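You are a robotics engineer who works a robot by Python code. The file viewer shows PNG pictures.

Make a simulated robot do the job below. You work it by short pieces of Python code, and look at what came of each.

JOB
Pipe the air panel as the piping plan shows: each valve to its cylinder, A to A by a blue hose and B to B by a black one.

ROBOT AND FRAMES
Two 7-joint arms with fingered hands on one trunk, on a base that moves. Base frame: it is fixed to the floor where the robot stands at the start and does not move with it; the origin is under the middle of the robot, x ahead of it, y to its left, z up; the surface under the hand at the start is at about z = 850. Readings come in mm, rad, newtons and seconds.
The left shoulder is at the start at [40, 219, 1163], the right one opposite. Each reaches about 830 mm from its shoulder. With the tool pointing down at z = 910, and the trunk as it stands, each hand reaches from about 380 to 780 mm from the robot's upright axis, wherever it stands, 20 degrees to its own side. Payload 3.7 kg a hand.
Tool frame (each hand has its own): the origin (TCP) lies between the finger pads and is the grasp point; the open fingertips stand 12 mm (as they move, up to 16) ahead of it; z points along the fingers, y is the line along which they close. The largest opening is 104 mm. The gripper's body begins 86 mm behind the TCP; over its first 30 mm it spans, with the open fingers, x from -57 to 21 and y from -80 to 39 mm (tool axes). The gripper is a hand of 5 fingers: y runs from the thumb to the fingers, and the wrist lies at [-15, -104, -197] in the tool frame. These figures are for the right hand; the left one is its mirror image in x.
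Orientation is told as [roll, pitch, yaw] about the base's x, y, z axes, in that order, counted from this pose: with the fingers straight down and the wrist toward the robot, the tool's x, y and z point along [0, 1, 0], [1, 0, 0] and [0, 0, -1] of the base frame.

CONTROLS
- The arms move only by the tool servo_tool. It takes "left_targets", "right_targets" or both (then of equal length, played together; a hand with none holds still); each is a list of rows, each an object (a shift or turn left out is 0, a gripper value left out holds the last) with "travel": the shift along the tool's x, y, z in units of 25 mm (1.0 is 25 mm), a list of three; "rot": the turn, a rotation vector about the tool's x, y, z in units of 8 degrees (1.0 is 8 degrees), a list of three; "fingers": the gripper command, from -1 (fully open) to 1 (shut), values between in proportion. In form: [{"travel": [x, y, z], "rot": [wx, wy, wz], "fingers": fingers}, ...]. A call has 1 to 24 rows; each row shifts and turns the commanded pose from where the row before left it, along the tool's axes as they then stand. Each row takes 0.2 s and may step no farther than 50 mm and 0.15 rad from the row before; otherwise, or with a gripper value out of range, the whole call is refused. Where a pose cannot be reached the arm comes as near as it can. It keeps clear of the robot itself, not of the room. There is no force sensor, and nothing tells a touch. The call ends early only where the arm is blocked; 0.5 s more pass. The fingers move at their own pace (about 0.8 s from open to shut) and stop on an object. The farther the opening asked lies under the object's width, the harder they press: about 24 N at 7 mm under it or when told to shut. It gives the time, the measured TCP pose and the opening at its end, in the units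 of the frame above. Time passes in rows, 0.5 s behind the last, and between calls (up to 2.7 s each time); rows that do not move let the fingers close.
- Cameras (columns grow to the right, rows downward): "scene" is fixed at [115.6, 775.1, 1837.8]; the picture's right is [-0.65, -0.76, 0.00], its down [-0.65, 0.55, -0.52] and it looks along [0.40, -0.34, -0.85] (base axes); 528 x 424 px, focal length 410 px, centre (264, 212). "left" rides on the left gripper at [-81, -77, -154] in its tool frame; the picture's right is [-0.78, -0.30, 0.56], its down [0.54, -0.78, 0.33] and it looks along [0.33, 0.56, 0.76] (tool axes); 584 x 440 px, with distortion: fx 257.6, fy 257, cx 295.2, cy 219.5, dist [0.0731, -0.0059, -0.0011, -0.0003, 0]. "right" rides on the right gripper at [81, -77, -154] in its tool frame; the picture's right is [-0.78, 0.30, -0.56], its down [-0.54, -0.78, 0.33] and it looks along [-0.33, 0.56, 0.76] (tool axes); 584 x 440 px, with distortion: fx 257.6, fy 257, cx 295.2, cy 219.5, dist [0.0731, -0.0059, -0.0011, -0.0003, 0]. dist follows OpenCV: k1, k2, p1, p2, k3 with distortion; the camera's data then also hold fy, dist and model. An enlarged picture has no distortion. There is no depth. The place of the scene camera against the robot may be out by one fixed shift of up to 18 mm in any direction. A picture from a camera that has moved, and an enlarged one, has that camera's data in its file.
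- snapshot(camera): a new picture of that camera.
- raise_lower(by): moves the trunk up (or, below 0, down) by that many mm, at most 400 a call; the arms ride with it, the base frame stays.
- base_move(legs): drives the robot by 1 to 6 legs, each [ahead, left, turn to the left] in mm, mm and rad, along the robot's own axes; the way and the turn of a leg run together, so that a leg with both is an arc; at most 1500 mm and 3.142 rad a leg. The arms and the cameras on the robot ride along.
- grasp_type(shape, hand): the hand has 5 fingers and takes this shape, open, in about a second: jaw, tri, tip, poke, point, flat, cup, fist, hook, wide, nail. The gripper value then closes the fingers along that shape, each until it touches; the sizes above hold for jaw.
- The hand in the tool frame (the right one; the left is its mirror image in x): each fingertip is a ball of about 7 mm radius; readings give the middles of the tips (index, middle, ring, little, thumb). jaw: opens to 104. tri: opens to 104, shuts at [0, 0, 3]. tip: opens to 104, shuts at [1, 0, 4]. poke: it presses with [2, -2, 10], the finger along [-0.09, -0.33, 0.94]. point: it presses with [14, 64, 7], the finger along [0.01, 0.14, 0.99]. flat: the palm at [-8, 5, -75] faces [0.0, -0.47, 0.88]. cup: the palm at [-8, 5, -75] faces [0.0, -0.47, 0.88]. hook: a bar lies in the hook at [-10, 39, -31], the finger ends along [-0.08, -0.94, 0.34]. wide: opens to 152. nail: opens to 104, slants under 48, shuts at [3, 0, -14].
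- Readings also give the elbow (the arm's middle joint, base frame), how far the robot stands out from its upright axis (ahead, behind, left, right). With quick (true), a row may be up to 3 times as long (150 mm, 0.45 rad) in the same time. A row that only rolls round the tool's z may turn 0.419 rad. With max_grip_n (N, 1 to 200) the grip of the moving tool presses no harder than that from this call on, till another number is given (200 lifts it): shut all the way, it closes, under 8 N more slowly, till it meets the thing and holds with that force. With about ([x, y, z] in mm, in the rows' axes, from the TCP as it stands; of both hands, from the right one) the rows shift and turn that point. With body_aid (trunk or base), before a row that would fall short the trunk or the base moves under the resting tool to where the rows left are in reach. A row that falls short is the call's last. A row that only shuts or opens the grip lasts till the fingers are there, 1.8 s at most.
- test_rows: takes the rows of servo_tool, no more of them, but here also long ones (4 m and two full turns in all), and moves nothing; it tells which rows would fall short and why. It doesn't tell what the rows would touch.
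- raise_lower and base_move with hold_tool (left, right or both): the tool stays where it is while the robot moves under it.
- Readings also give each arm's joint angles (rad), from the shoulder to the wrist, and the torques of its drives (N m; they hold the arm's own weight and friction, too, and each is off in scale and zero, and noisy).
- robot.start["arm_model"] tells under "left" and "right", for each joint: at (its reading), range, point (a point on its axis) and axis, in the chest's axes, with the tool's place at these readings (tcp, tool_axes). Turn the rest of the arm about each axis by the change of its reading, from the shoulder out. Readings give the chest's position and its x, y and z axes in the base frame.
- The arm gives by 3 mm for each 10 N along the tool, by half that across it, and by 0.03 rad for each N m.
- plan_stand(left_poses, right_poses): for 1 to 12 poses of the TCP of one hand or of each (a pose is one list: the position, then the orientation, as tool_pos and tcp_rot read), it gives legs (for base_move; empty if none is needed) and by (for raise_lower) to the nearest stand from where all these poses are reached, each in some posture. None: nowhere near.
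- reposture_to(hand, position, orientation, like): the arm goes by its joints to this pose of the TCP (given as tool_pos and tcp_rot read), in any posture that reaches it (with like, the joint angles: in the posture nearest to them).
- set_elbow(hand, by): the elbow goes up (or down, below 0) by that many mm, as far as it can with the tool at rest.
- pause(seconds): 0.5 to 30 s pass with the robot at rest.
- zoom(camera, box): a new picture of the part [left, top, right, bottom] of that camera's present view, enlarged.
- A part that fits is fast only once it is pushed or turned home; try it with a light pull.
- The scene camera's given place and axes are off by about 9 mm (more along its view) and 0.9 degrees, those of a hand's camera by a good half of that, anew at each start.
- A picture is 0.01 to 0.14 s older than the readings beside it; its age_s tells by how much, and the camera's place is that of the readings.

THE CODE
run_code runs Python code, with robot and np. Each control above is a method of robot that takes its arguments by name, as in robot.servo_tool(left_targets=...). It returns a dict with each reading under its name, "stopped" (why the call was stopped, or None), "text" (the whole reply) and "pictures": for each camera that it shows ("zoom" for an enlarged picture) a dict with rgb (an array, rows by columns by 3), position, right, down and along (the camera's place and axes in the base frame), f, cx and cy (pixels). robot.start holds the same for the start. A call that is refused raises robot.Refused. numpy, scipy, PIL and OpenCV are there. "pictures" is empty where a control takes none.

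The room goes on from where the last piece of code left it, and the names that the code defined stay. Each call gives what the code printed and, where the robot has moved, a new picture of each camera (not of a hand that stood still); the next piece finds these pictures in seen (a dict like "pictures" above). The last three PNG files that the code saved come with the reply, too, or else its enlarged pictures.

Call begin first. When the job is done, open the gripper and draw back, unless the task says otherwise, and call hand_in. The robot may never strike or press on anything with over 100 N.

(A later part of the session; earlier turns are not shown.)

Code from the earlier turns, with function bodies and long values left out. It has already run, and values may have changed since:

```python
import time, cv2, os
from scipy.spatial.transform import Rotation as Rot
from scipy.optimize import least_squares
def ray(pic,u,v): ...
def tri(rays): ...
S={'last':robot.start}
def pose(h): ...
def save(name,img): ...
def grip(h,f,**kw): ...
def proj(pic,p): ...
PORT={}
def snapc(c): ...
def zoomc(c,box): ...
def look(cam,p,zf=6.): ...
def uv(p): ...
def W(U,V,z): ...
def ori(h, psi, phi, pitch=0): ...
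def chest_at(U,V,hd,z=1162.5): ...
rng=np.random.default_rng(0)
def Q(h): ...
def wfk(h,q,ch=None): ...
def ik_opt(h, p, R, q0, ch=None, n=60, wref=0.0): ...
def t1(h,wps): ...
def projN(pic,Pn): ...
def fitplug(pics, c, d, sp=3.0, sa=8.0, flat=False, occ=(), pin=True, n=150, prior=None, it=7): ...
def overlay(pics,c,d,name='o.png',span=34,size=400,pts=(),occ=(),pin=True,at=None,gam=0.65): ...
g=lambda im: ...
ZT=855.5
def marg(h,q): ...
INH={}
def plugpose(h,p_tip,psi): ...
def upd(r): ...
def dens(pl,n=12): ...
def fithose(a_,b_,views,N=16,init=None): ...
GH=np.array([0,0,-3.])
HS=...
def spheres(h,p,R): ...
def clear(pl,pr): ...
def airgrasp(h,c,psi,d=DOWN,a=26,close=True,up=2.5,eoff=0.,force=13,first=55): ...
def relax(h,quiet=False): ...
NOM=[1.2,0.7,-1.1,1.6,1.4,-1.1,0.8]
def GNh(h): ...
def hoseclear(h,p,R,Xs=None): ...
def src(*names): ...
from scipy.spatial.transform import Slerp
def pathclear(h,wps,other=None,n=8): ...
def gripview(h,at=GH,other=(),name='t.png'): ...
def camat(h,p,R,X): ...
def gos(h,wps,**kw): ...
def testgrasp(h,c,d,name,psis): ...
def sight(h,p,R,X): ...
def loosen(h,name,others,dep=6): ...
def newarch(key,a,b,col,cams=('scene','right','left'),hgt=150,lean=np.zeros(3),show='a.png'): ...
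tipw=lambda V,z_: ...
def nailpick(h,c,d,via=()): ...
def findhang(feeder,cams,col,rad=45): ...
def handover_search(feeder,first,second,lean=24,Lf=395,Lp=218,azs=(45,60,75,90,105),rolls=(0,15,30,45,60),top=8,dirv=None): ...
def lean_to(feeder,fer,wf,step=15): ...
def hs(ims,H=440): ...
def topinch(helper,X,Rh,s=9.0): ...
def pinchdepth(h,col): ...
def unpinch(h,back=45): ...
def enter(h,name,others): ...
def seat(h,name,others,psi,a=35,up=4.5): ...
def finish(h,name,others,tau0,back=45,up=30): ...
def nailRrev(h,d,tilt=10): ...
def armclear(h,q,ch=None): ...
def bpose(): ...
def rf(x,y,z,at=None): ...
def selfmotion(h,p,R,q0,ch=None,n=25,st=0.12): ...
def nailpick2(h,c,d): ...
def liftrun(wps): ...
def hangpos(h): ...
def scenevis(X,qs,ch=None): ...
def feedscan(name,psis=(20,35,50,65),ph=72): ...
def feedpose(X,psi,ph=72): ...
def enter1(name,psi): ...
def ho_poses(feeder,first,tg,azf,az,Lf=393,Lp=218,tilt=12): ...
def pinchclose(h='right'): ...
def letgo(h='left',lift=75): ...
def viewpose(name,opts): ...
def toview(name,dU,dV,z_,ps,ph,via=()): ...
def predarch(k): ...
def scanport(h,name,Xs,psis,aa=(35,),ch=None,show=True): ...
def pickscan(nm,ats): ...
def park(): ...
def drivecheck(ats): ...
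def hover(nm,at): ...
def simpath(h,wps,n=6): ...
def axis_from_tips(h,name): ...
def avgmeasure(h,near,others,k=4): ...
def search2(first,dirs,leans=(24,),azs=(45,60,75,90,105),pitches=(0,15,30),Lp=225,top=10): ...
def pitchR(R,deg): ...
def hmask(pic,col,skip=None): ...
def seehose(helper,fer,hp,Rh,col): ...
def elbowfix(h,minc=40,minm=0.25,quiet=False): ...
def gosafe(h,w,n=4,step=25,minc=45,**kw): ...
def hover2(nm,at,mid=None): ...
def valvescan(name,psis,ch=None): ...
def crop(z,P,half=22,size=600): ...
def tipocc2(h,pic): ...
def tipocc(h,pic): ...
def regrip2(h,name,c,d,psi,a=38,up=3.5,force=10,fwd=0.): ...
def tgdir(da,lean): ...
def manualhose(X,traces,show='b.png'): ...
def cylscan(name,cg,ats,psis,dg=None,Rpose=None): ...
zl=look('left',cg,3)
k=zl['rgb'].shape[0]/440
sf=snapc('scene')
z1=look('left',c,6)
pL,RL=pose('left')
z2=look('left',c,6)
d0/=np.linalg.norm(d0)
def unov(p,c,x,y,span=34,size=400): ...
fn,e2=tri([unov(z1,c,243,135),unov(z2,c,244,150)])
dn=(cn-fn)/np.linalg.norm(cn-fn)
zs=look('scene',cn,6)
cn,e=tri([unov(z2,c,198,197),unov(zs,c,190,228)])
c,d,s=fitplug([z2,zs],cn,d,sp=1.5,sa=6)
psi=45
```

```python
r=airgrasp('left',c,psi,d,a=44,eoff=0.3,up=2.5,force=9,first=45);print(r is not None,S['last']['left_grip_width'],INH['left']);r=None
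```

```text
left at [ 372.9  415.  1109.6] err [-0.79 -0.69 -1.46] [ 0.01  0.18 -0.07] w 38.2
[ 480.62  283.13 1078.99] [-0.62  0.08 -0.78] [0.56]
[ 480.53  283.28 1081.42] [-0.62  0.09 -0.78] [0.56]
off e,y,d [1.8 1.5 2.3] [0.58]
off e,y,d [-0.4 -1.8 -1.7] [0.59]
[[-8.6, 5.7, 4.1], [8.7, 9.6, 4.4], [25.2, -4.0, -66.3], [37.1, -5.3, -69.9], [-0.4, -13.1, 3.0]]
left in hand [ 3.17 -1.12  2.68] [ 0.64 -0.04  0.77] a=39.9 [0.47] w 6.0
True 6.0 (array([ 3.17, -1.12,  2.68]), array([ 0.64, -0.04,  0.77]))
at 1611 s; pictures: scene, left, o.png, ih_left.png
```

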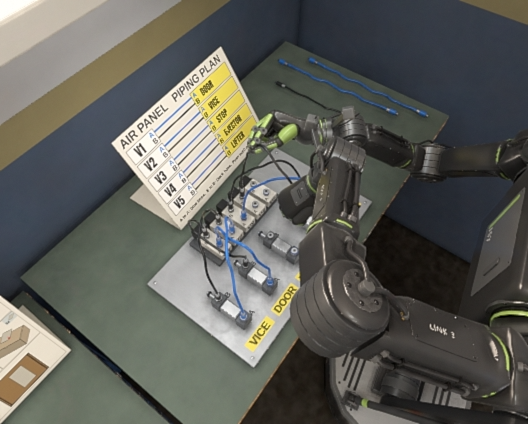

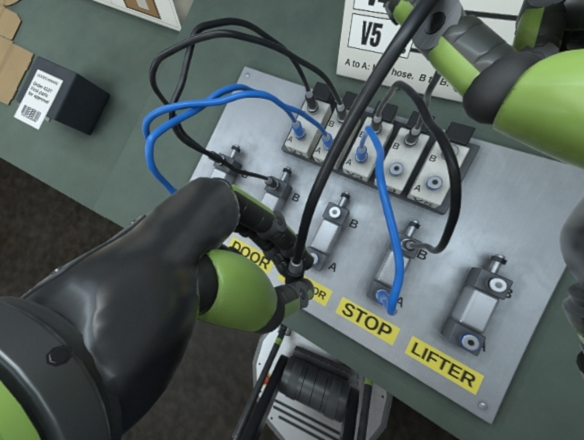

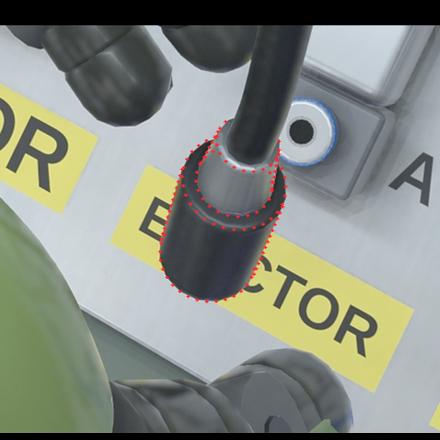

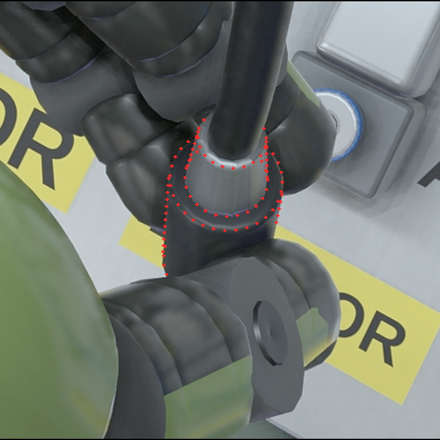

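```python
unpinch('right');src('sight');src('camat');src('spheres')
w=plugpose('left',PORT['ejB']+[0,0,8],psi)
pL,RL=pose('left');Rm=Slerp([0,1],Rot.from_matrix([RL,w[1]]))(0.7).as_matrix()
wl=[(W(505,295,1020),Rm),(w[0]+W(-8,0,30),w[1]),w]
print(t1('left',wl),pathclear('left',wl),simpath('left',wl),hoseclear('left',*w))
```

```text
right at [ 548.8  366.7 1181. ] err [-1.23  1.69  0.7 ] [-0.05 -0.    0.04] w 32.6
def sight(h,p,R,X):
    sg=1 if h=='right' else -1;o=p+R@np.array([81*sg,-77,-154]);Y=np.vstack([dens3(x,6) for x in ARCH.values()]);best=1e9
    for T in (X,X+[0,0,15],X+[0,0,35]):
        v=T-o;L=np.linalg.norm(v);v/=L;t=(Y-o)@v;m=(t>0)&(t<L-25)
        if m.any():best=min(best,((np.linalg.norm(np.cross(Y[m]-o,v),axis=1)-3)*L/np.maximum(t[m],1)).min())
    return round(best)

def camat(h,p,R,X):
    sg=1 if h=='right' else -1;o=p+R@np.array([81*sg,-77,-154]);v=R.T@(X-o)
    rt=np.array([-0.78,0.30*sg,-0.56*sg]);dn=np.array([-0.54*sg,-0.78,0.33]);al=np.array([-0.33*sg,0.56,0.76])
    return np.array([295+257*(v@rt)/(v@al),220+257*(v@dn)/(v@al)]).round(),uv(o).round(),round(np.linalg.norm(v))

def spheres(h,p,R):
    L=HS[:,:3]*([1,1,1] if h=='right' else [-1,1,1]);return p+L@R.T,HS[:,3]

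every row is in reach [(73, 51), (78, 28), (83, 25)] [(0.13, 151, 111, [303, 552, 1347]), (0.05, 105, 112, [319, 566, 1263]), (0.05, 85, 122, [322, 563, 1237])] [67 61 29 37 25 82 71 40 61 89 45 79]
at 1614 s; pictures: scene, right
```

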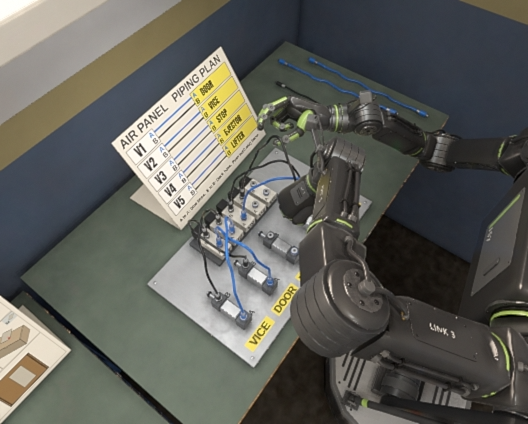

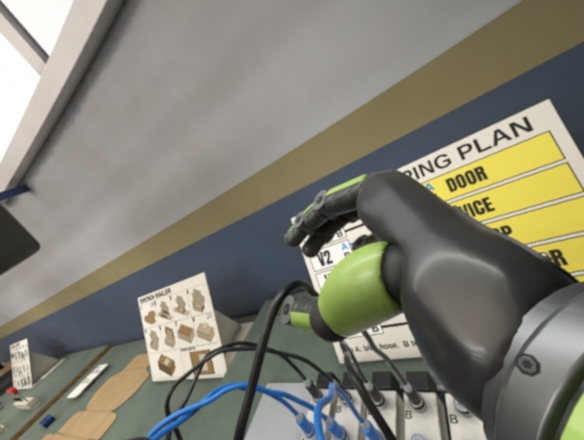

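```python
def vantage(name,wl,box,az0=-55,n=4000,top=6,extra=()):
    near=PORT[name];out=[];AL,rL=spheres('left',*wl)
    for i in range(n):
        x=rng.uniform(box[0],box[1]);w=(W(*x[:3]),ori('right',x[3],x[4],x[5]));u,o,D=camat('right',*w,near+[0,0,12])
        if not(70<u[0]<255 and 70<u[1]<370):continue
        if (spheres('right',*w)[0][:,2]-HS[:,3]).min()<935:continue
        hc=hoseclear('right',*w).min()
        if hc<32:continue
        sg=sight('right',*w,near)
        if sg<12:continue
        cl=clear(wl,w)[0]
        if cl<35:continue
        v=o-uv(near);az=np.degrees(np.arctan2(v[1],v[0]));el=np.degrees(np.arctan2(v[2],np.hypot(v[0],v[1])))
        out.append((D/10+abs(az-az0)/3+abs(el-33)/3-min(sg,22)/3,x,w,u,o,D,hc,sg,cl,az,el))
    out.sort(key=lambda t:t[0]);res=[]
    for t in out[:40]:
        q,ok=ik_opt('right',*t[2],np.array(NOM))
        if ok and marg('right',q)>0.3 and min(armclear('right',q)[0])>40:
            print(t[1].round(),'px',t[3],'cam',t[4],'D',t[5],'hoses',t[6],'sight',t[7],'hands',t[8],'az %.0f el %.0f'%t[9:],'marg %.2f'%marg('right',q),armclear('right',q));res.append(t[2])
            if len(res)>=top:break
    return res
vs=vantage('ejB',w,([580,100,970,0,45,-15],[730,240,1080,60,95,15]))
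```

```text
[645. 226. 979.  32.  77.  -3.] px [242. 338.] cam [ 643.   70. 1087.] D 307 hoses 56 sight 62 hands 97 az -70 el 36 marg 0.63 ([205, 150], [373, -48, 1050])
[678. 211. 971.  20.  50.  14.] px [166. 342.] cam [ 667.  137. 1146.] D 308 hoses 71 sight 74 hands 128 az -57 el 50 marg 0.86 ([248, 143], [399, -91, 1113])
[637. 222. 982.  36.  74.   4.] px [248. 312.] cam [ 656.   81. 1108.] D 314 hoses 59 sight 72 hands 95 az -66 el 40 marg 0.60 ([209, 153], [386, -54, 1072])
[690. 200. 974.  23.  66.   9.] px [189. 360.] cam [ 682.   79. 1120.] D 333 hoses 81 sight 78 hands 145 az -61 el 40 marg 0.63 ([220, 169], [390, -65, 1083])
[662. 233. 983.  17.  66.  14.] px [233. 363.] cam [ 653.  118. 1135.] D 307 hoses 49 sight 86 hands 107 az -62 el 47 marg 0.88 ([257, 131], [373, -102, 1068])
[651. 212. 988.  28.  80.   2.] px [250. 341.] cam [ 651.   56. 1098.] D 326 hoses 69 sight 61 hands 113 az -69 el 36 marg 0.72 ([219, 164], [366, -62, 1043])
at 1614 s; pictures: none, as the robot has not moved
```

```python
vp=(W(642,218,984),ori('right',34,74,3))
pR,RR=pose('right');wr=[(W(650,175,1170),RR),(W(665,165,1080),vp[1]),(W(655,185,1000),vp[1]),vp]
print(t1('right',wr),pathclear('right',wr),simpath('right',wr))
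gos('right',wr[:2],step=20)
gos('left',wl[:1],step=15);relax('left');print(armclear('left',Q('left')));gos('left',wl[1:2],step=12);relax('left');print(armclear('left',Q('left')));gos('left',wl[2:],step=8)
print(armclear('left',Q('left')),S['last']['left_grip_width'])
```

```text
every row is in reach [(77, 61), (128, 70), (181, 72), (168, 63)] [(0.57, 139, 114, [306, -166, 1029]), (0.68, 181, 191, [399, -102, 1122]), (0.57, 190, 280, [392, -78, 1092]), (0.58, 162, 282, [385, -72, 1076])]
right at [ 606.6  315.7 1080.9] err [ 2.2  -1.36 -0.9 ] [-0.03 -0.01 -0.07] w 28.8
left at [ 423.   404.  1020.3] err [ 0.07 -0.19 -0.3 ] [0.07 0.26 0.07] w 0.0
left relax [ 1.93  0.36 -2.11  2.1   0.85 -1.22  2.83] -> [ 1.44  0.49 -1.59  2.1   0.67 -1.57  2.46] aim [ 1.46  0.49 -1.6   2.1   0.67 -1.55  2.47] dz -131
([204, 144], [299, 599, 1194])
left at [462.1 425.7 965.3] err [-0.67  0.16  0.4 ] [ 0.23 -0.04 -0.2 ] w 0.0
left relax [ 1.3   0.5  -1.7   1.98  0.29 -1.39  2.53] -> [ 0.74  0.4  -1.06  1.98  0.03 -1.48  1.98] aim [ 0.71  0.39 -1.02  1.97  0.02 -1.47  1.95] dz -141
([195, 101], [223, 562, 1017])
left at [468.  427.8 936.9] err [ 1.21 -0.09 -1.2 ] [-0.01 -0.1  -0.1 ] w 0.0
([200, 89], [216, 560, 1010]) 0.0
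at 1627 s; pictures: scene, right, left
```

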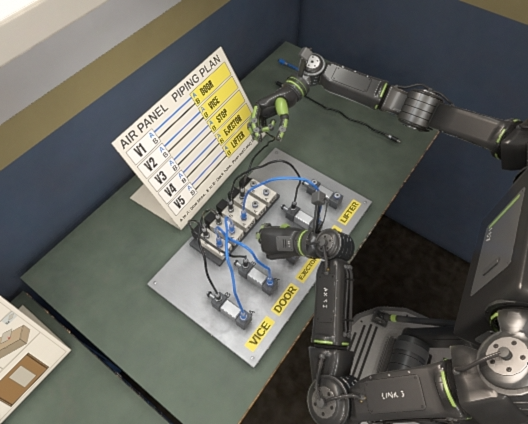

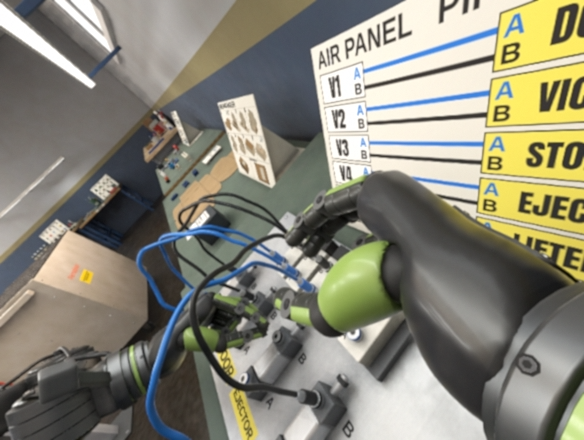

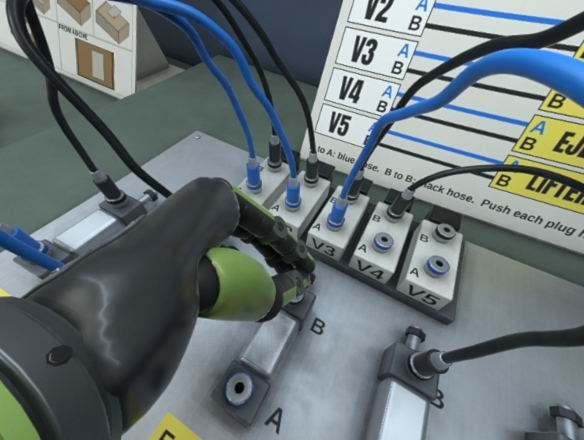

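```python
zs=zoomc('scene',[200,90,340,202]);zs2=zoomc('scene',[230,100,318,171]);zl=zoomc('left',[380,100,584,254]);save('t.png',hs([g(zs['rgb']),g(zs2['rgb']),g(zl['rgb'])]))
print(S['last']['right_grip_width'],uv(pose('right')[0]))
```

```text
28.8 [ 664.84  166.95 1080.6 ]
at 1627 s; pictures: t.png
```

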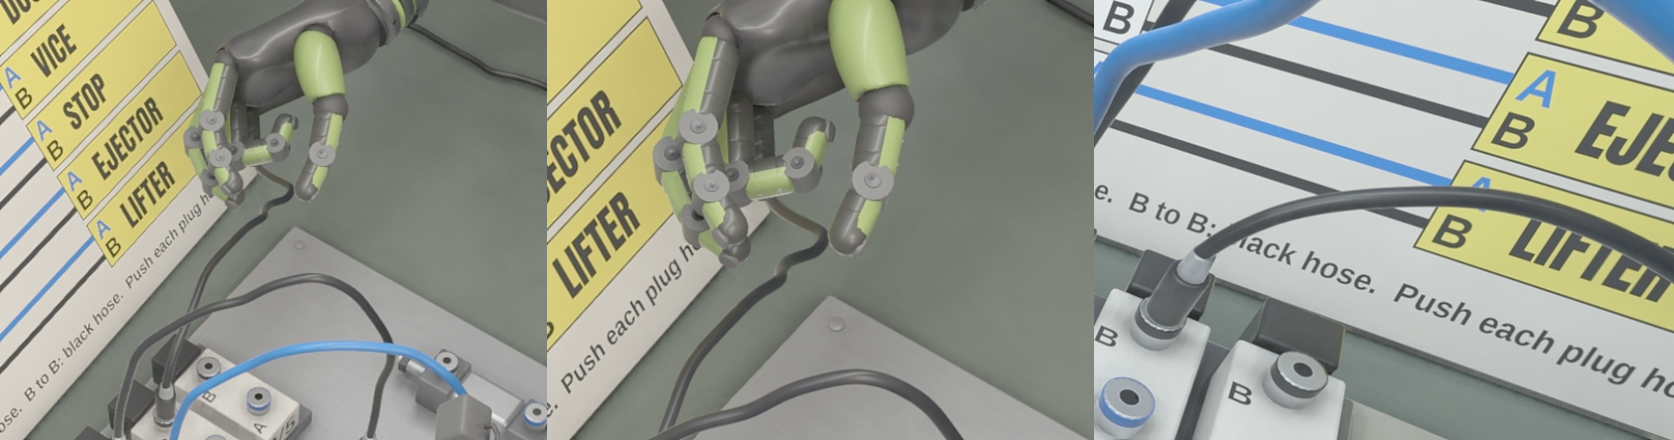

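```python
pL,RL=pose('left');wl2=[(pL+W(-12,0,30),RL),(W(490,310,1020),RL),(W(450,340,1150),RL)];print(t1('left',wl2),pathclear('left',wl2),simpath('left',wl2))
gos('left',wl2,step=15)
wr=[(W(620,60,1130),ori('right',0,30))];print(t1('right',wr),pathclear('right',wr));gos('right',wr,step=20)
zs=zoomc('scene',[200,60,380,204]);save('t.png',g(zs['rgb']))
```

```text
every row is in reach [(184, 24), (187, 25), (202, 42)] [(0.52, 90, 260, [220, 565, 1016]), (0.27, 112, 263, [223, 573, 1024]), (0.05, 160, 265, [271, 623, 1160])]
left at [ 358.3  435.9 1150.1] err [ 0.86 -1.04 -0.1 ] [0. 0. 0.] w 0.0
every row is in reach [(248, 72)]
right at [ 588.5  200.4 1130.2] err [ 0.81  1.38 -0.2 ] [-0.1   0.09  0.31] w 28.8
at 1633 s; pictures: scene, right, left, t.png
```

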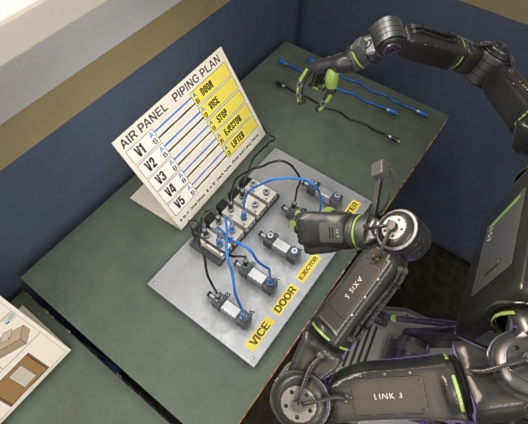

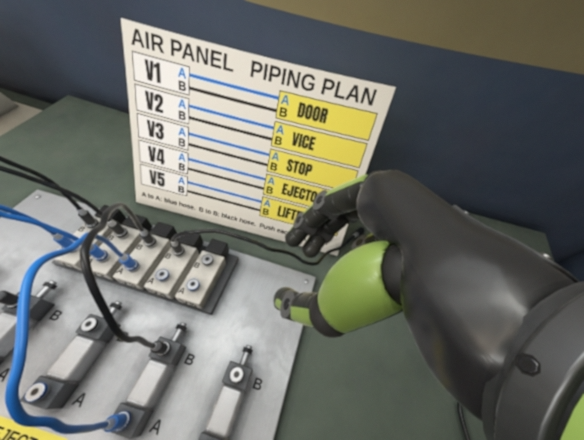

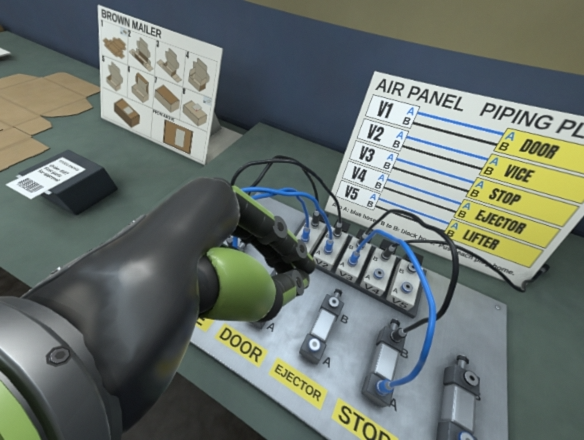

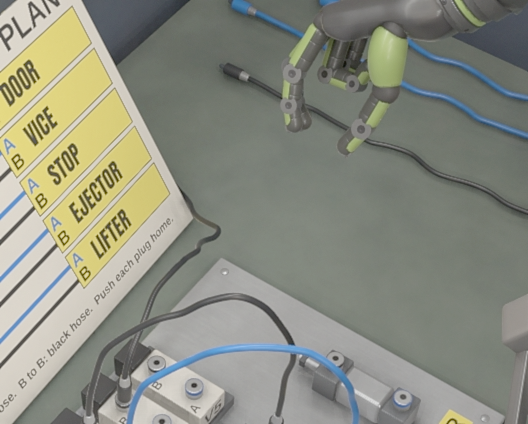

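```python
pR,RR=pose('right');gos('right',[(W(660,-30,1130),ori('right',15,35))],step=20)
zl=zoomc('left',[390,190,584,336]);zr=look('right',W(770,60,880),2.2);save('t.png',hs([g(zl['rgb']),g(zr['rgb']),g(zs['rgb'])]))
S['views']=[zl,zr,zs]
```

```text
right at [ 648.6  123.7 1130.1] err [ 0.44 -0.23 -0.1 ] [ 0.21 -0.41 -0.56] w 28.8
at 1635 s; pictures: scene, right, t.png
```

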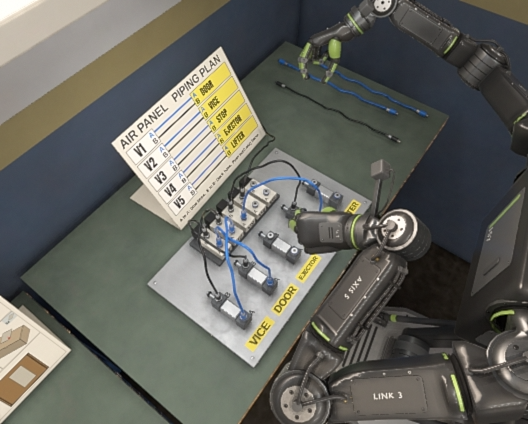

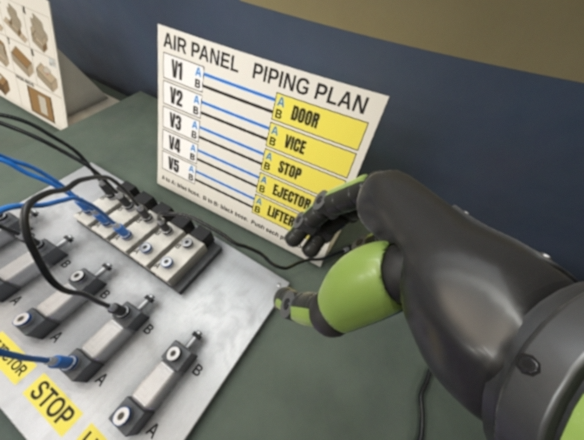

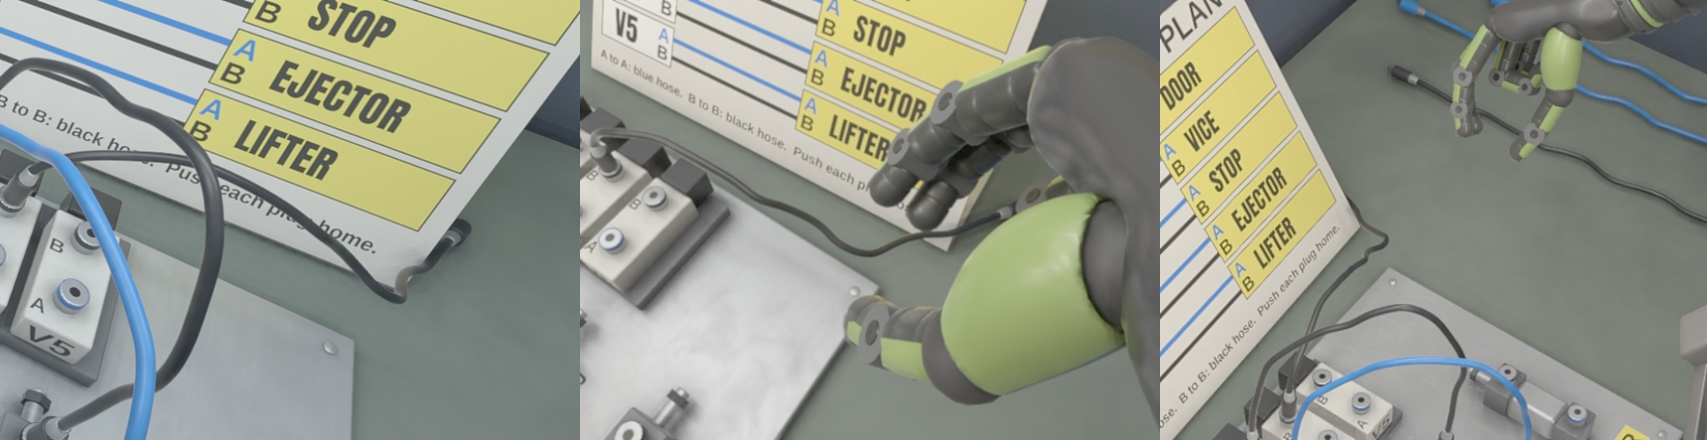

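```python
k=443/440
b_,e=tri([ray(zl,434*k,258*k),ray(zr,(1001-580)*k,214*k)]);print(uv(b_),np.round(e,1))
X0=np.array([PORT['V4B']+[0,0,32.5],b_])
tr=[[(40,168),(70,158),(110,156),(160,160),(210,170),(250,190),(290,215),(330,245),(360,272),(380,291),(398,297),(403,285),(405,273),(420,266),(433,258)],
    [(596,136),(612,131),(645,137),(680,152),(715,174),(745,196),(775,206),(800,217),(825,240),(850,252),(880,250),(915,236),(945,233),(975,224),(1000,214)],
    [(1291,388),(1297,362),(1308,330),(1323,300),(1345,274),(1364,260),(1369,250),(1384,244),(1384,235),(1366,224),(1353,206)]]
def manualhose(X,traces,show='b.png',init=None):
    vs=S['views'];x0=0;views=[]
    for v,tr in zip(vs,traces):
        k=v['rgb'].shape[0]/440;w=int(v['rgb'].shape[1]*440/v['rgb'].shape[0])
        if tr is not None:views.append((v,(np.array(tr,float)-[x0,0])*k))
        x0+=w
    Y=fithose(X[0],X[-1],views,init=init);ims=[]
    for v in vs:
        im=g(v['rgb']).copy()
        for q in projN(v,Y):cv2.circle(im,(int(q[0]),int(q[1])),2,(255,0,0),-1)
        ims.append(im)
    save(show,hs(ims));print([uv(x).round().astype(int).tolist() for x in Y],np.linalg.norm(np.diff(Y,axis=0),axis=1).sum());return Y
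kn=np.array([X0[0],W(692,225,968),W(720,140,925),W(750,65,875),X0[1]]);sk=np.r_[0,np.cumsum(np.linalg.norm(np.diff(kn,axis=0),axis=1))];ss=np.linspace(0,sk[-1],17)[1:-1]
X=manualhose(X0,tr,init=np.array([np.interp(ss,sk,kn[:,i]) for i in range(3)]).T)
# board's lower right corner
cb,e=tri([ray(zl,400*k,281*k),ray(zr,(948-580)*k,250*k),ray(zs,(1362-1160)*424/440,226*424/440)]);print('board corner',uv(cb),np.round(e,1))
```

```text
[847.97 -28.57 852.21] [5.3 5.3]
[[686, 257, 944], [686, 242, 963], [692, 222, 976], [696, 198, 984], [699, 173, 988], [701, 148, 985], [702, 124, 975], [710, 103, 962], [717, 82, 949], [719, 61, 935], [727, 46, 918], [745, 30, 907], [767, 22, 896], [788, 10, 885], [808, -5, 876], [829, -18, 868], [848, -29, 852]] 410.8244071948317
board corner [795.39  -2.19 859.04] [4.8 2.5 3. ]
at 1635 s; pictures: b.png
```

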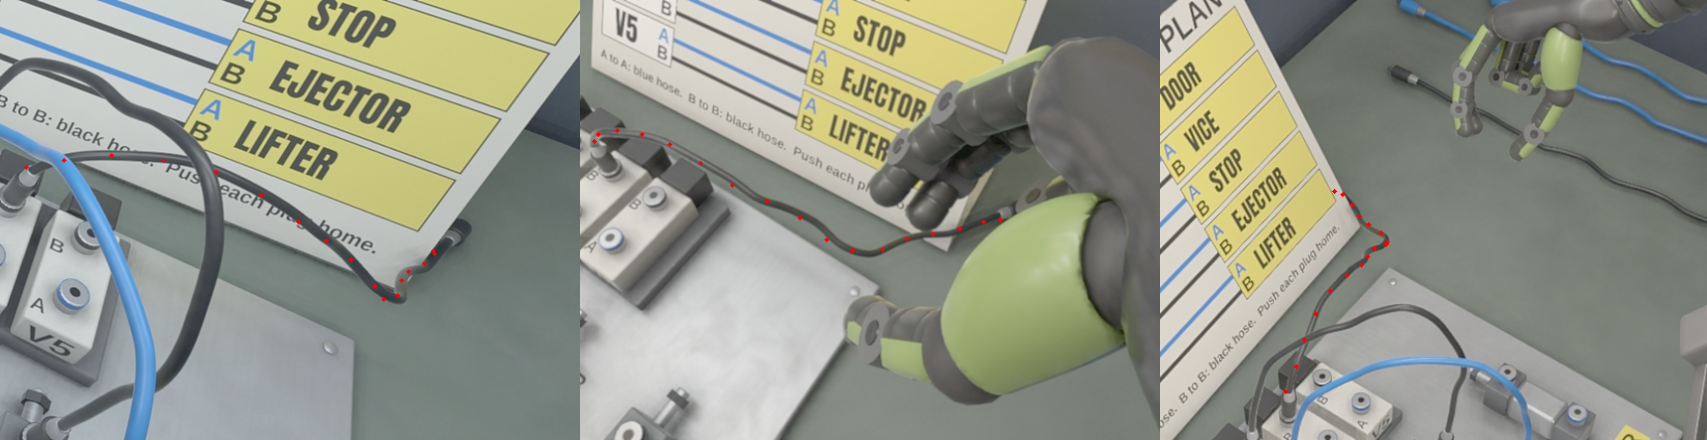

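```python
S['Xf']=X.copy();hp=X[8]+(X[9]-X[8])*0.5;Rh=ori('right',14,35);pg=hp-Rh@GH
grip('right',0.2)
wr=[(pg-Rh[:,2]*90,Rh),(pg-Rh[:,2]*35,Rh)];print(t1('right',wr+[(pg,Rh)]),pathclear('right',wr),simpath('right',wr+[(pg,Rh)]))
gos('right',wr,step=20)
z1=look('right',hp,3);z2=look('scene',hp,6);z3=look('left',hp,6)
overlay([z1,z2,z3],hp,None,span=60,size=500,pts=list(X[6:12]),name='t.png')
```

```text
every row is in reach [(372, 228), (339, 192)] [(0.81, 295, 437, [371, -174, 1141]), (0.92, 258, 432, [367, -165, 1118]), (0.96, 234, 425, [365, -157, 1105])]
right at [691.3 218.9 968.4] err [-1.13  0.56 -0.28] [-0.37  0.2  -0.19] w 38.2
at 1638 s; pictures: scene, right, t.png
```

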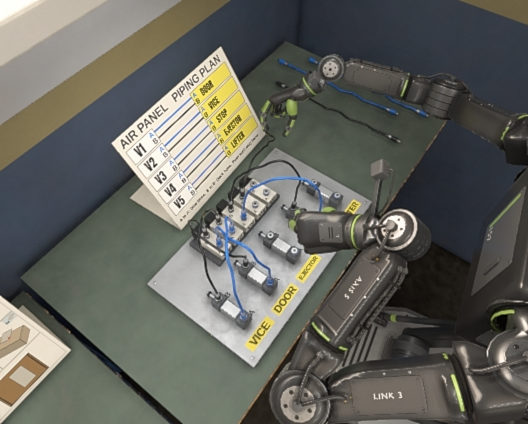

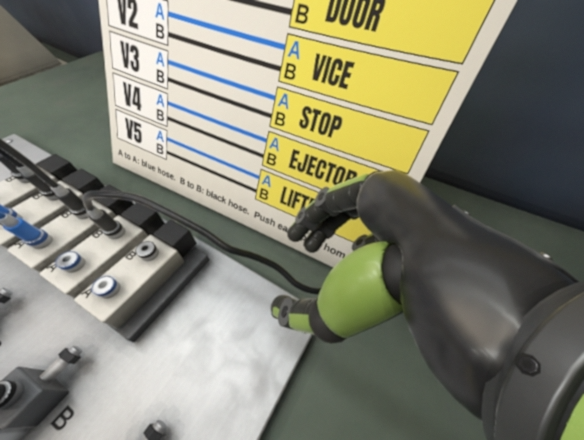

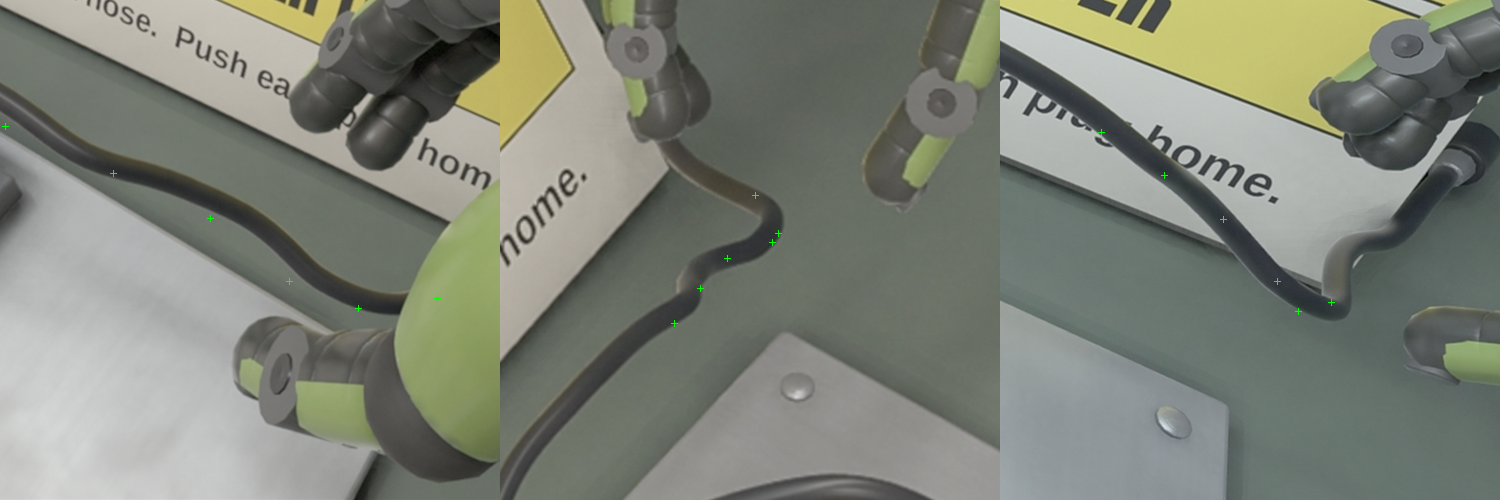

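```python
def ovpx(p,c,pts,span,size):
    s=p['f']/((c-p['position'])@p['along']);k=size/(2*span*s);return proj(p,c)+(np.array(pts,float)-size/2)/k
trs=[(z1,ovpx(z1,hp,[(170,180),(210,197),(250,222),(285,253),(320,283)],60,500)),(z2,ovpx(z2,hp,[(186,290),(196,268),(222,258),(250,250),(268,232)],60,500)),(z3,ovpx(z3,hp,[(200,183),(235,220),(262,252),(290,283),(315,303)],60,500))]
tl=-Rh[:,0]
def res(x):
    o=[((x-hp)@tl)*np.ones(1)]
    for p,pl_ in trs:
        D=dens(pl_,0.3);j=np.linalg.norm(D-proj(p,x),axis=1).argmin();t_=D[min(j+3,len(D)-1)]-D[max(j-3,0)];t_/=np.linalg.norm(t_);v=proj(p,x)-D[j]
        o.append([(v[0]*t_[1]-v[1]*t_[0])*((x-p['position'])@p['along'])/p['f']])
    return np.concatenate(o)
s=least_squares(res,hp,diff_step=1e-4);print(uv(s.x-hp),s.fun.round(1));hp2=s.x
pg=hp2-Rh@GH;gos('right',[(pg-Rh[:,2]*20,Rh),(pg,Rh)],step=8);gripview('right',other=['scene','left']);pinchdepth('right','black')
```

```text
[ 4.99  1.4  -0.36] [ 0.1 -1.   1.4 -0.5]
right at [685.7 239.4 939.9] err [-0.23  0.4  -0.8 ] [0.17 0.15 0.22] w 38.2
[(np.float64(5.31), array([-7.9, -0.3, -2.8])), (np.float64(5.3), array([-0.1,  0.7, -3.5])), (np.float64(5.34), array([ 8. ,  1.1, -3.6]))]
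at 1640 s; pictures: scene, right, t.png
```

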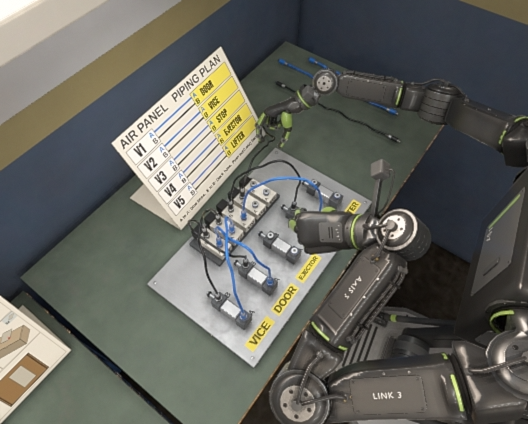

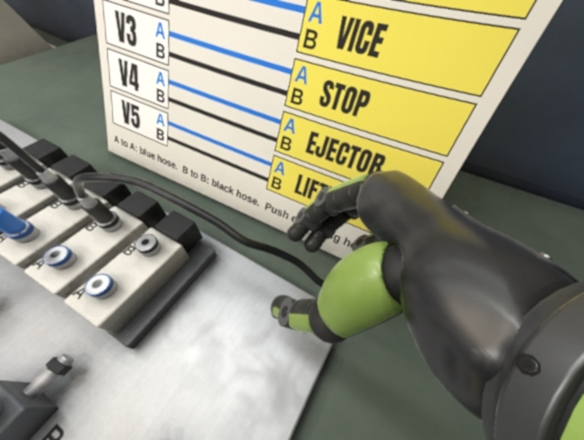

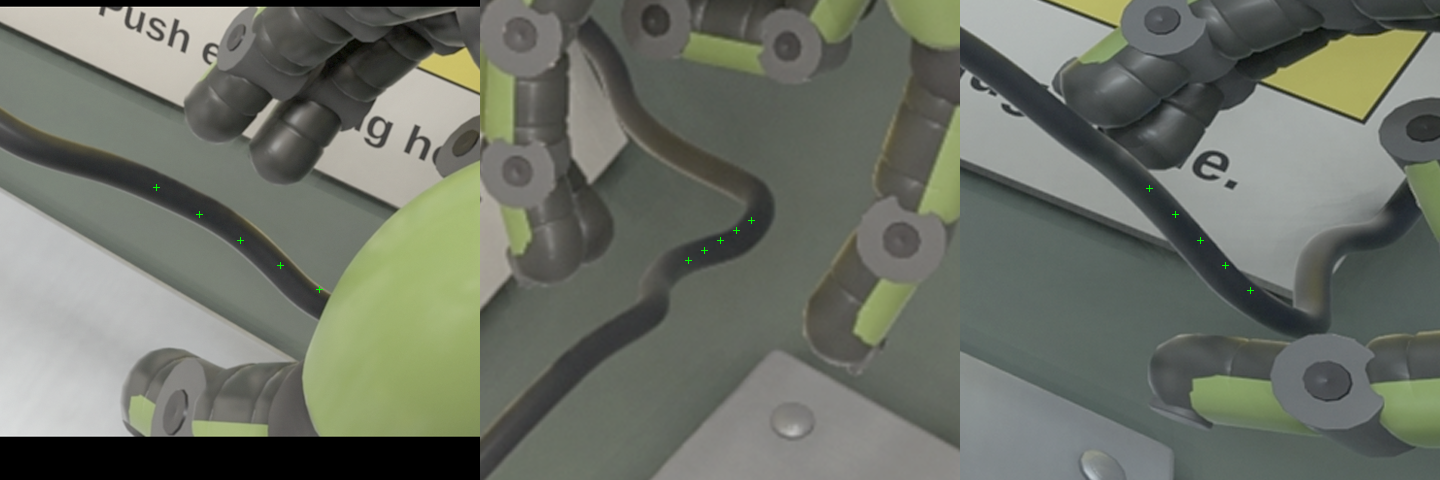

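```python
grip('right',1.0,max_grip_n=7.5);upd(robot.pause(seconds=1.0));print(S['last']['right_grip_width'],S['last']['right_fingertips'])
fer=PORT['V4B']+[0,0,32.5]
def pw(U,V,z,ps,ph):
    R_=ori('right',ps,ph);return (W(U,V,z)-R_@GH,R_)
wr=[pw(700,56,955,0,25),pw(660,58,975,-14,15),pw(625,75,1005,-24,5)]
print([np.linalg.norm(w[0]+w[1]@GH-fer).round() for w in wr],np.linalg.norm(hp2-fer).round(),t1('right',wr),pathclear('right',wr),simpath('right',wr))
ims=[]
for w in wr[:2]:
    gos('right',[w],step=5,rstep=0.04);ims.append(g(zoomc('scene',[220,80,360,192])['rgb']))
save('t.png',hs(ims))
```

```text
0.2 [[8.8, 3.7, 5.1], [-8.8, 5.6, 4.6], [-24.9, -8.1, -62.8], [-36.4, -8.1, -68.4], [-0.7, -12.0, 4.4]]
[np.float64(202.0), np.float64(203.0), np.float64(202.0)] 188.0 every row is in reach [(276, 128), (216, 82), (165, 56)] [(1.04, 195, 378, [349, -199, 1127]), (0.8, 147, 321, [352, -201, 1137]), (0.37, 117, 251, [380, -167, 1150])]
right at [667.5 217.4 952.8] err [ 0.27  0.22 -0.52] [ 0.17  0.1  -0.03] w 0.2
right at [628.6 209.9 970.9] err [ 0.1  -0.04  1.2 ] [-0.13 -0.06  0.06] w 0.2
at 1648 s; pictures: scene, right, t.png
```

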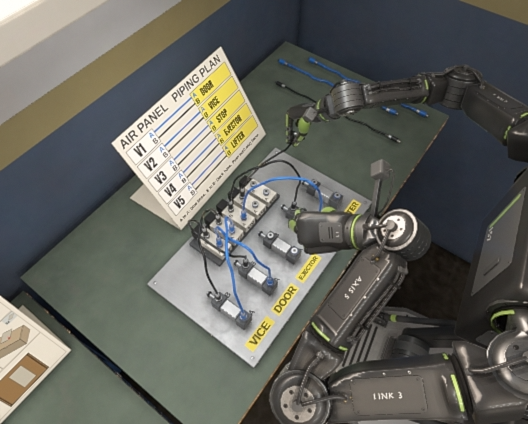

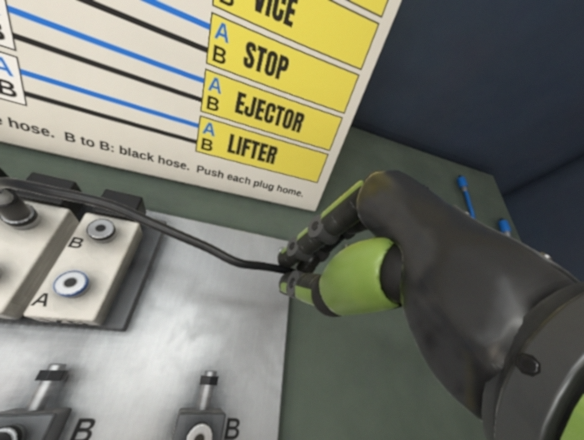

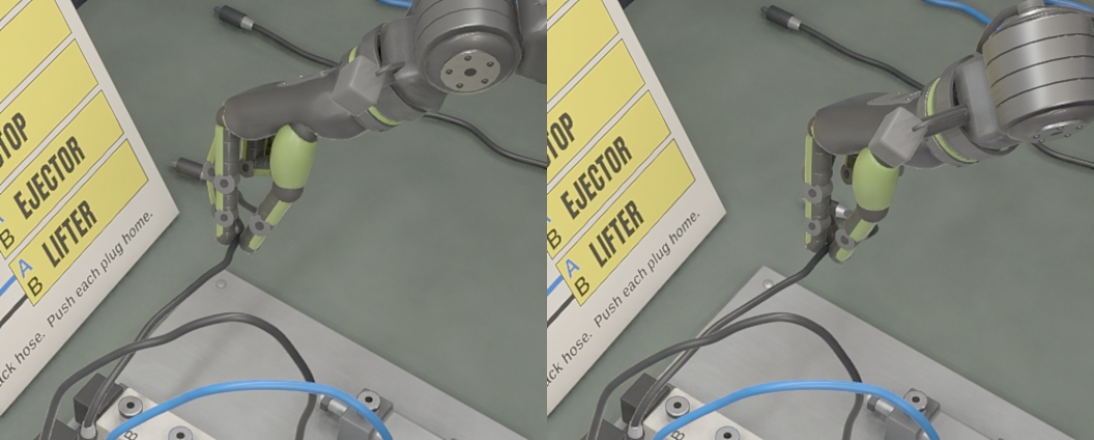

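```python
wr=[pw(635,75,1010,-22,6),pw(625,95,1055,-26,-4)]
print([np.linalg.norm(w[0]+w[1]@GH-fer).round() for w in wr],t1('right',wr),pathclear('right',wr),simpath('right',wr))
pL,RL=pose('left');gos('left',[(W(420,330,1190),ori('left',-5,40))],step=20)
ims=[]
for w in wr:
    gos('right',[w],step=5,rstep=0.04);upd(robot.pause(seconds=1));ims.append(g(zoomc('scene',[240,90,380,202])['rgb']))
ims.append(g(look('left',W(620,0,950),2)['rgb']));save('t.png',hs(ims))
```

```text
[np.float64(200.0), np.float64(206.0)] every row is in reach [(173, 63), (151, 63)] [(0.42, 122, 259, [379, -168, 1152]), (0.13, 120, 215, [409, -119, 1180])]
left at [ 332.7  418.9 1188.3] err [-0.42 -0.7   1.7 ] [-0.23  0.37  0.29] w 0.0
right at [ 600.5  220.1 1007.9] err [-0.02  0.05 -0.88] [ 0.29 -0.28  0.43] w 0.2
right at [ 585.6  236.8 1051.4] err [ 0.43 -0.02  0.61] [-0.1   0.31 -0.25] w 0.2
at 1659 s; pictures: scene, right, left, t.png
```

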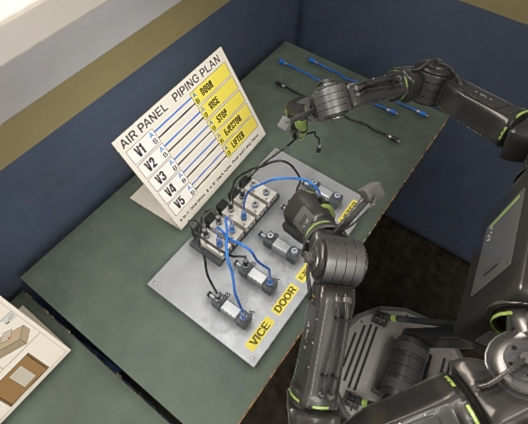

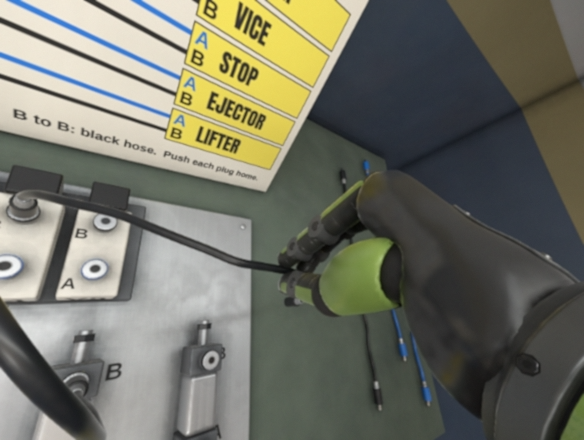

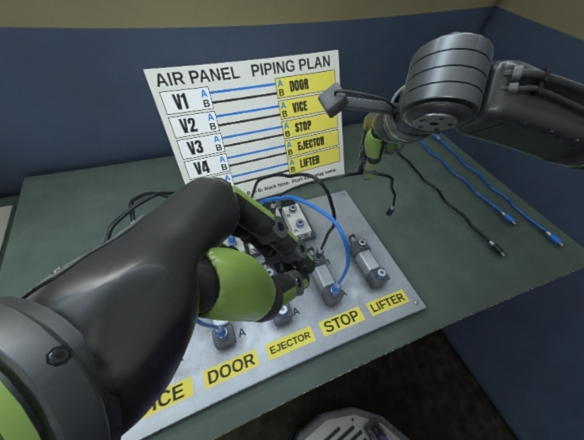

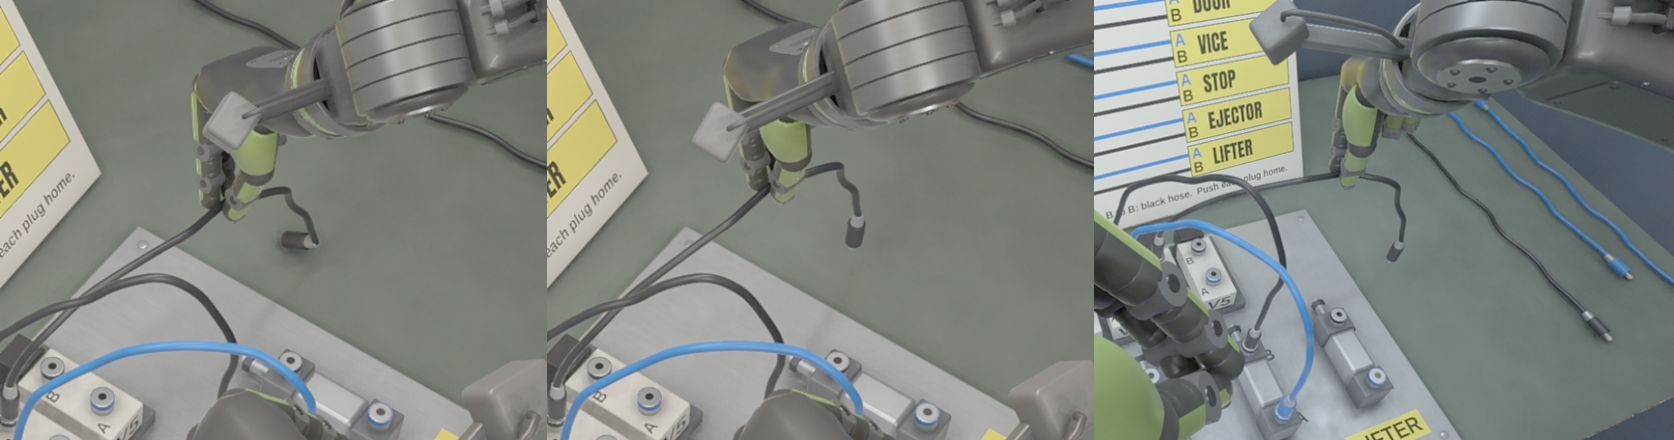

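```python
zl=look('left',W(620,0,950),2);zs=zoomc('scene',[240,90,380,202])
c,e=tri([ray(zl,(1395-1094)*443/440,252*443/440),ray(zs,(855-547)*424/440,233*424/440)]);print(uv(c),np.round(e,1))
def pickscan2(c,d,ats):
    Rn=nailRrev('left',d);pn=c-Rn@GNh('left')
    for at in ats:
        ch=chest_at(*at[:3],at[3] if len(at)>3 else 1230);q0,ok=ik_opt('left',pn,Rn,np.array(NOM),ch)
        qs=sorted(selfmotion('left',pn,Rn,q0,ch),key=lambda q:wfk('left',q,ch)[2][3][2])
        print(at,'hand',int(hoseclear('left',pn,Rn).min()),[(round(float(marg('left',q)),2),min(armclear('left',q,ch)[0]),armclear('left',q,ch)[1][2]) for q in qs[::4]])
for (U,V,az) in [(590,-40,235),(640,-60,260),(560,-70,225),(540,-90,200)]:
    print(U,V,az);pickscan2(W(U,V,ZT),W(np.cos(np.radians(az)),np.sin(np.radians(az)),0),[(10,108,-10),(10,108,-22)])
```

```text
[612.17 -20.64 891.28] [0.3 0.3]
590 -40 235
(10, 108, -10) hand 134 [(0.12, 86, 1003), (0.27, 63, 1013), (0.39, 42, 1039), (0.46, 30, 1077), (0.47, 30, 1122), (0.42, 44, 1168), (0.24, 69, 1210)]
(10, 108, -22) hand 134 [(0.27, 82, 970), (0.37, 67, 974), (0.51, 44, 987), (0.66, 18, 1020), (0.75, 5, 1064), (0.78, 1, 1114), (0.65, 23, 1165), (0.32, 54, 1214)]
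640 -60 260
(10, 108, -10) hand 191 []
(10, 108, -22) hand 191 [(0.18, 100, 1028), (0.25, 87, 1030), (0.37, 62, 1045), (0.45, 40, 1070), (0.5, 31, 1102), (0.5, 43, 1137), (0.45, 70, 1173), (0.16, 102, 1202)]
560 -70 225
(10, 108, -10) hand 149 [(0.11, 101, 997), (0.27, 75, 1010), (0.38, 53, 1039), (0.44, 42, 1080), (0.44, 41, 1127), (0.38, 59, 1176), (0.19, 86, 1219)]
(10, 108, -22) hand 149 [(0.23, 102, 967), (0.12, 116, 970), (0.52, 53, 988), (0.65, 27, 1025), (0.73, 10, 1071), (0.75, 10, 1123), (0.57, 37, 1176), (0.26, 74, 1225)]
540 -90 200
(10, 108, -10) hand 139 [(0.13, 89, 1002), (0.28, 64, 1015), (0.39, 44, 1043), (0.45, 33, 1083), (0.45, 35, 1129), (0.4, 51, 1175), (0.2, 76, 1215)]
(10, 108, -22) hand 139 [(0.24, 90, 970), (0.14, 103, 973), (0.53, 43, 992), (0.67, 19, 1028), (0.75, 4, 1074), (0.77, 5, 1124), (0.58, 31, 1175), (0.28, 63, 1221)]
at 1659 s; pictures: 5508_zoom.png, 5509_zoom.png
```

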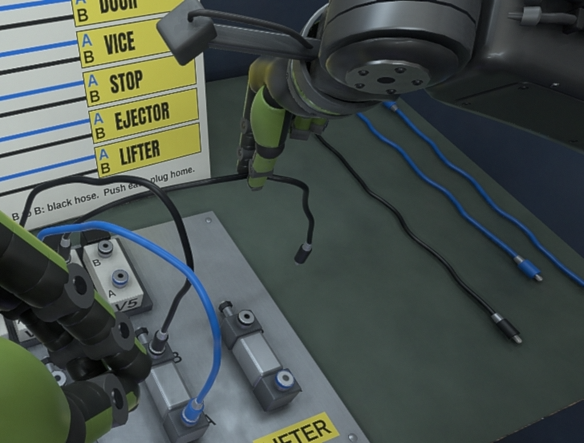

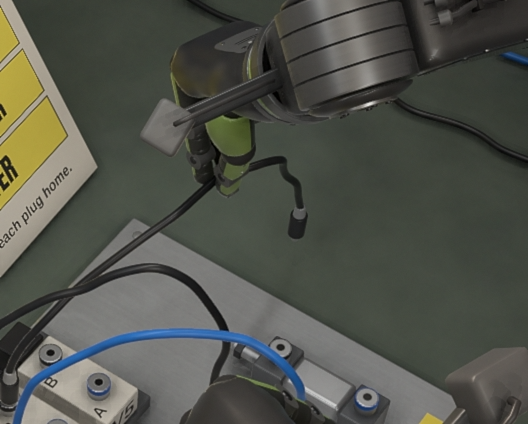

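```python
wr=[pw(615,82,1040,-25,-4),pw(615,80,1022,-25,-4),pw(640,100,1005,-25,2),pw(665,120,988,-25,8),pw(690,135,972,-25,14)]
print([np.linalg.norm(w[0]+w[1]@GH-fer).round() for w in wr],t1('right',wr),pathclear('right',wr),simpath('right',wr))
ims=[]
for w in wr:
    gos('right',[w],step=5,rstep=0.04,quiet=True);upd(robot.pause(seconds=0.5));ims.append(g(look('left',W(620,20,920),2.6)['rgb'])[:,70:514])
save('t.png',hs(ims))
```

```text
[np.float64(212.0), np.float64(206.0), np.float64(175.0), np.float64(146.0), np.float64(126.0)] every row is in reach [(146, 65), (149, 49), (153, 43), (163, 37), (171, 34)] [(0.14, 120, 279, [399, -135, 1172]), (0.16, 108, 289, [396, -138, 1164]), (0.21, 89, 297, [397, -130, 1153]), (0.35, 69, 309, [397, -120, 1141]), (0.49, 55, 323, [396, -112, 1129])]
at 1670 s; pictures: scene, right, t.png
```

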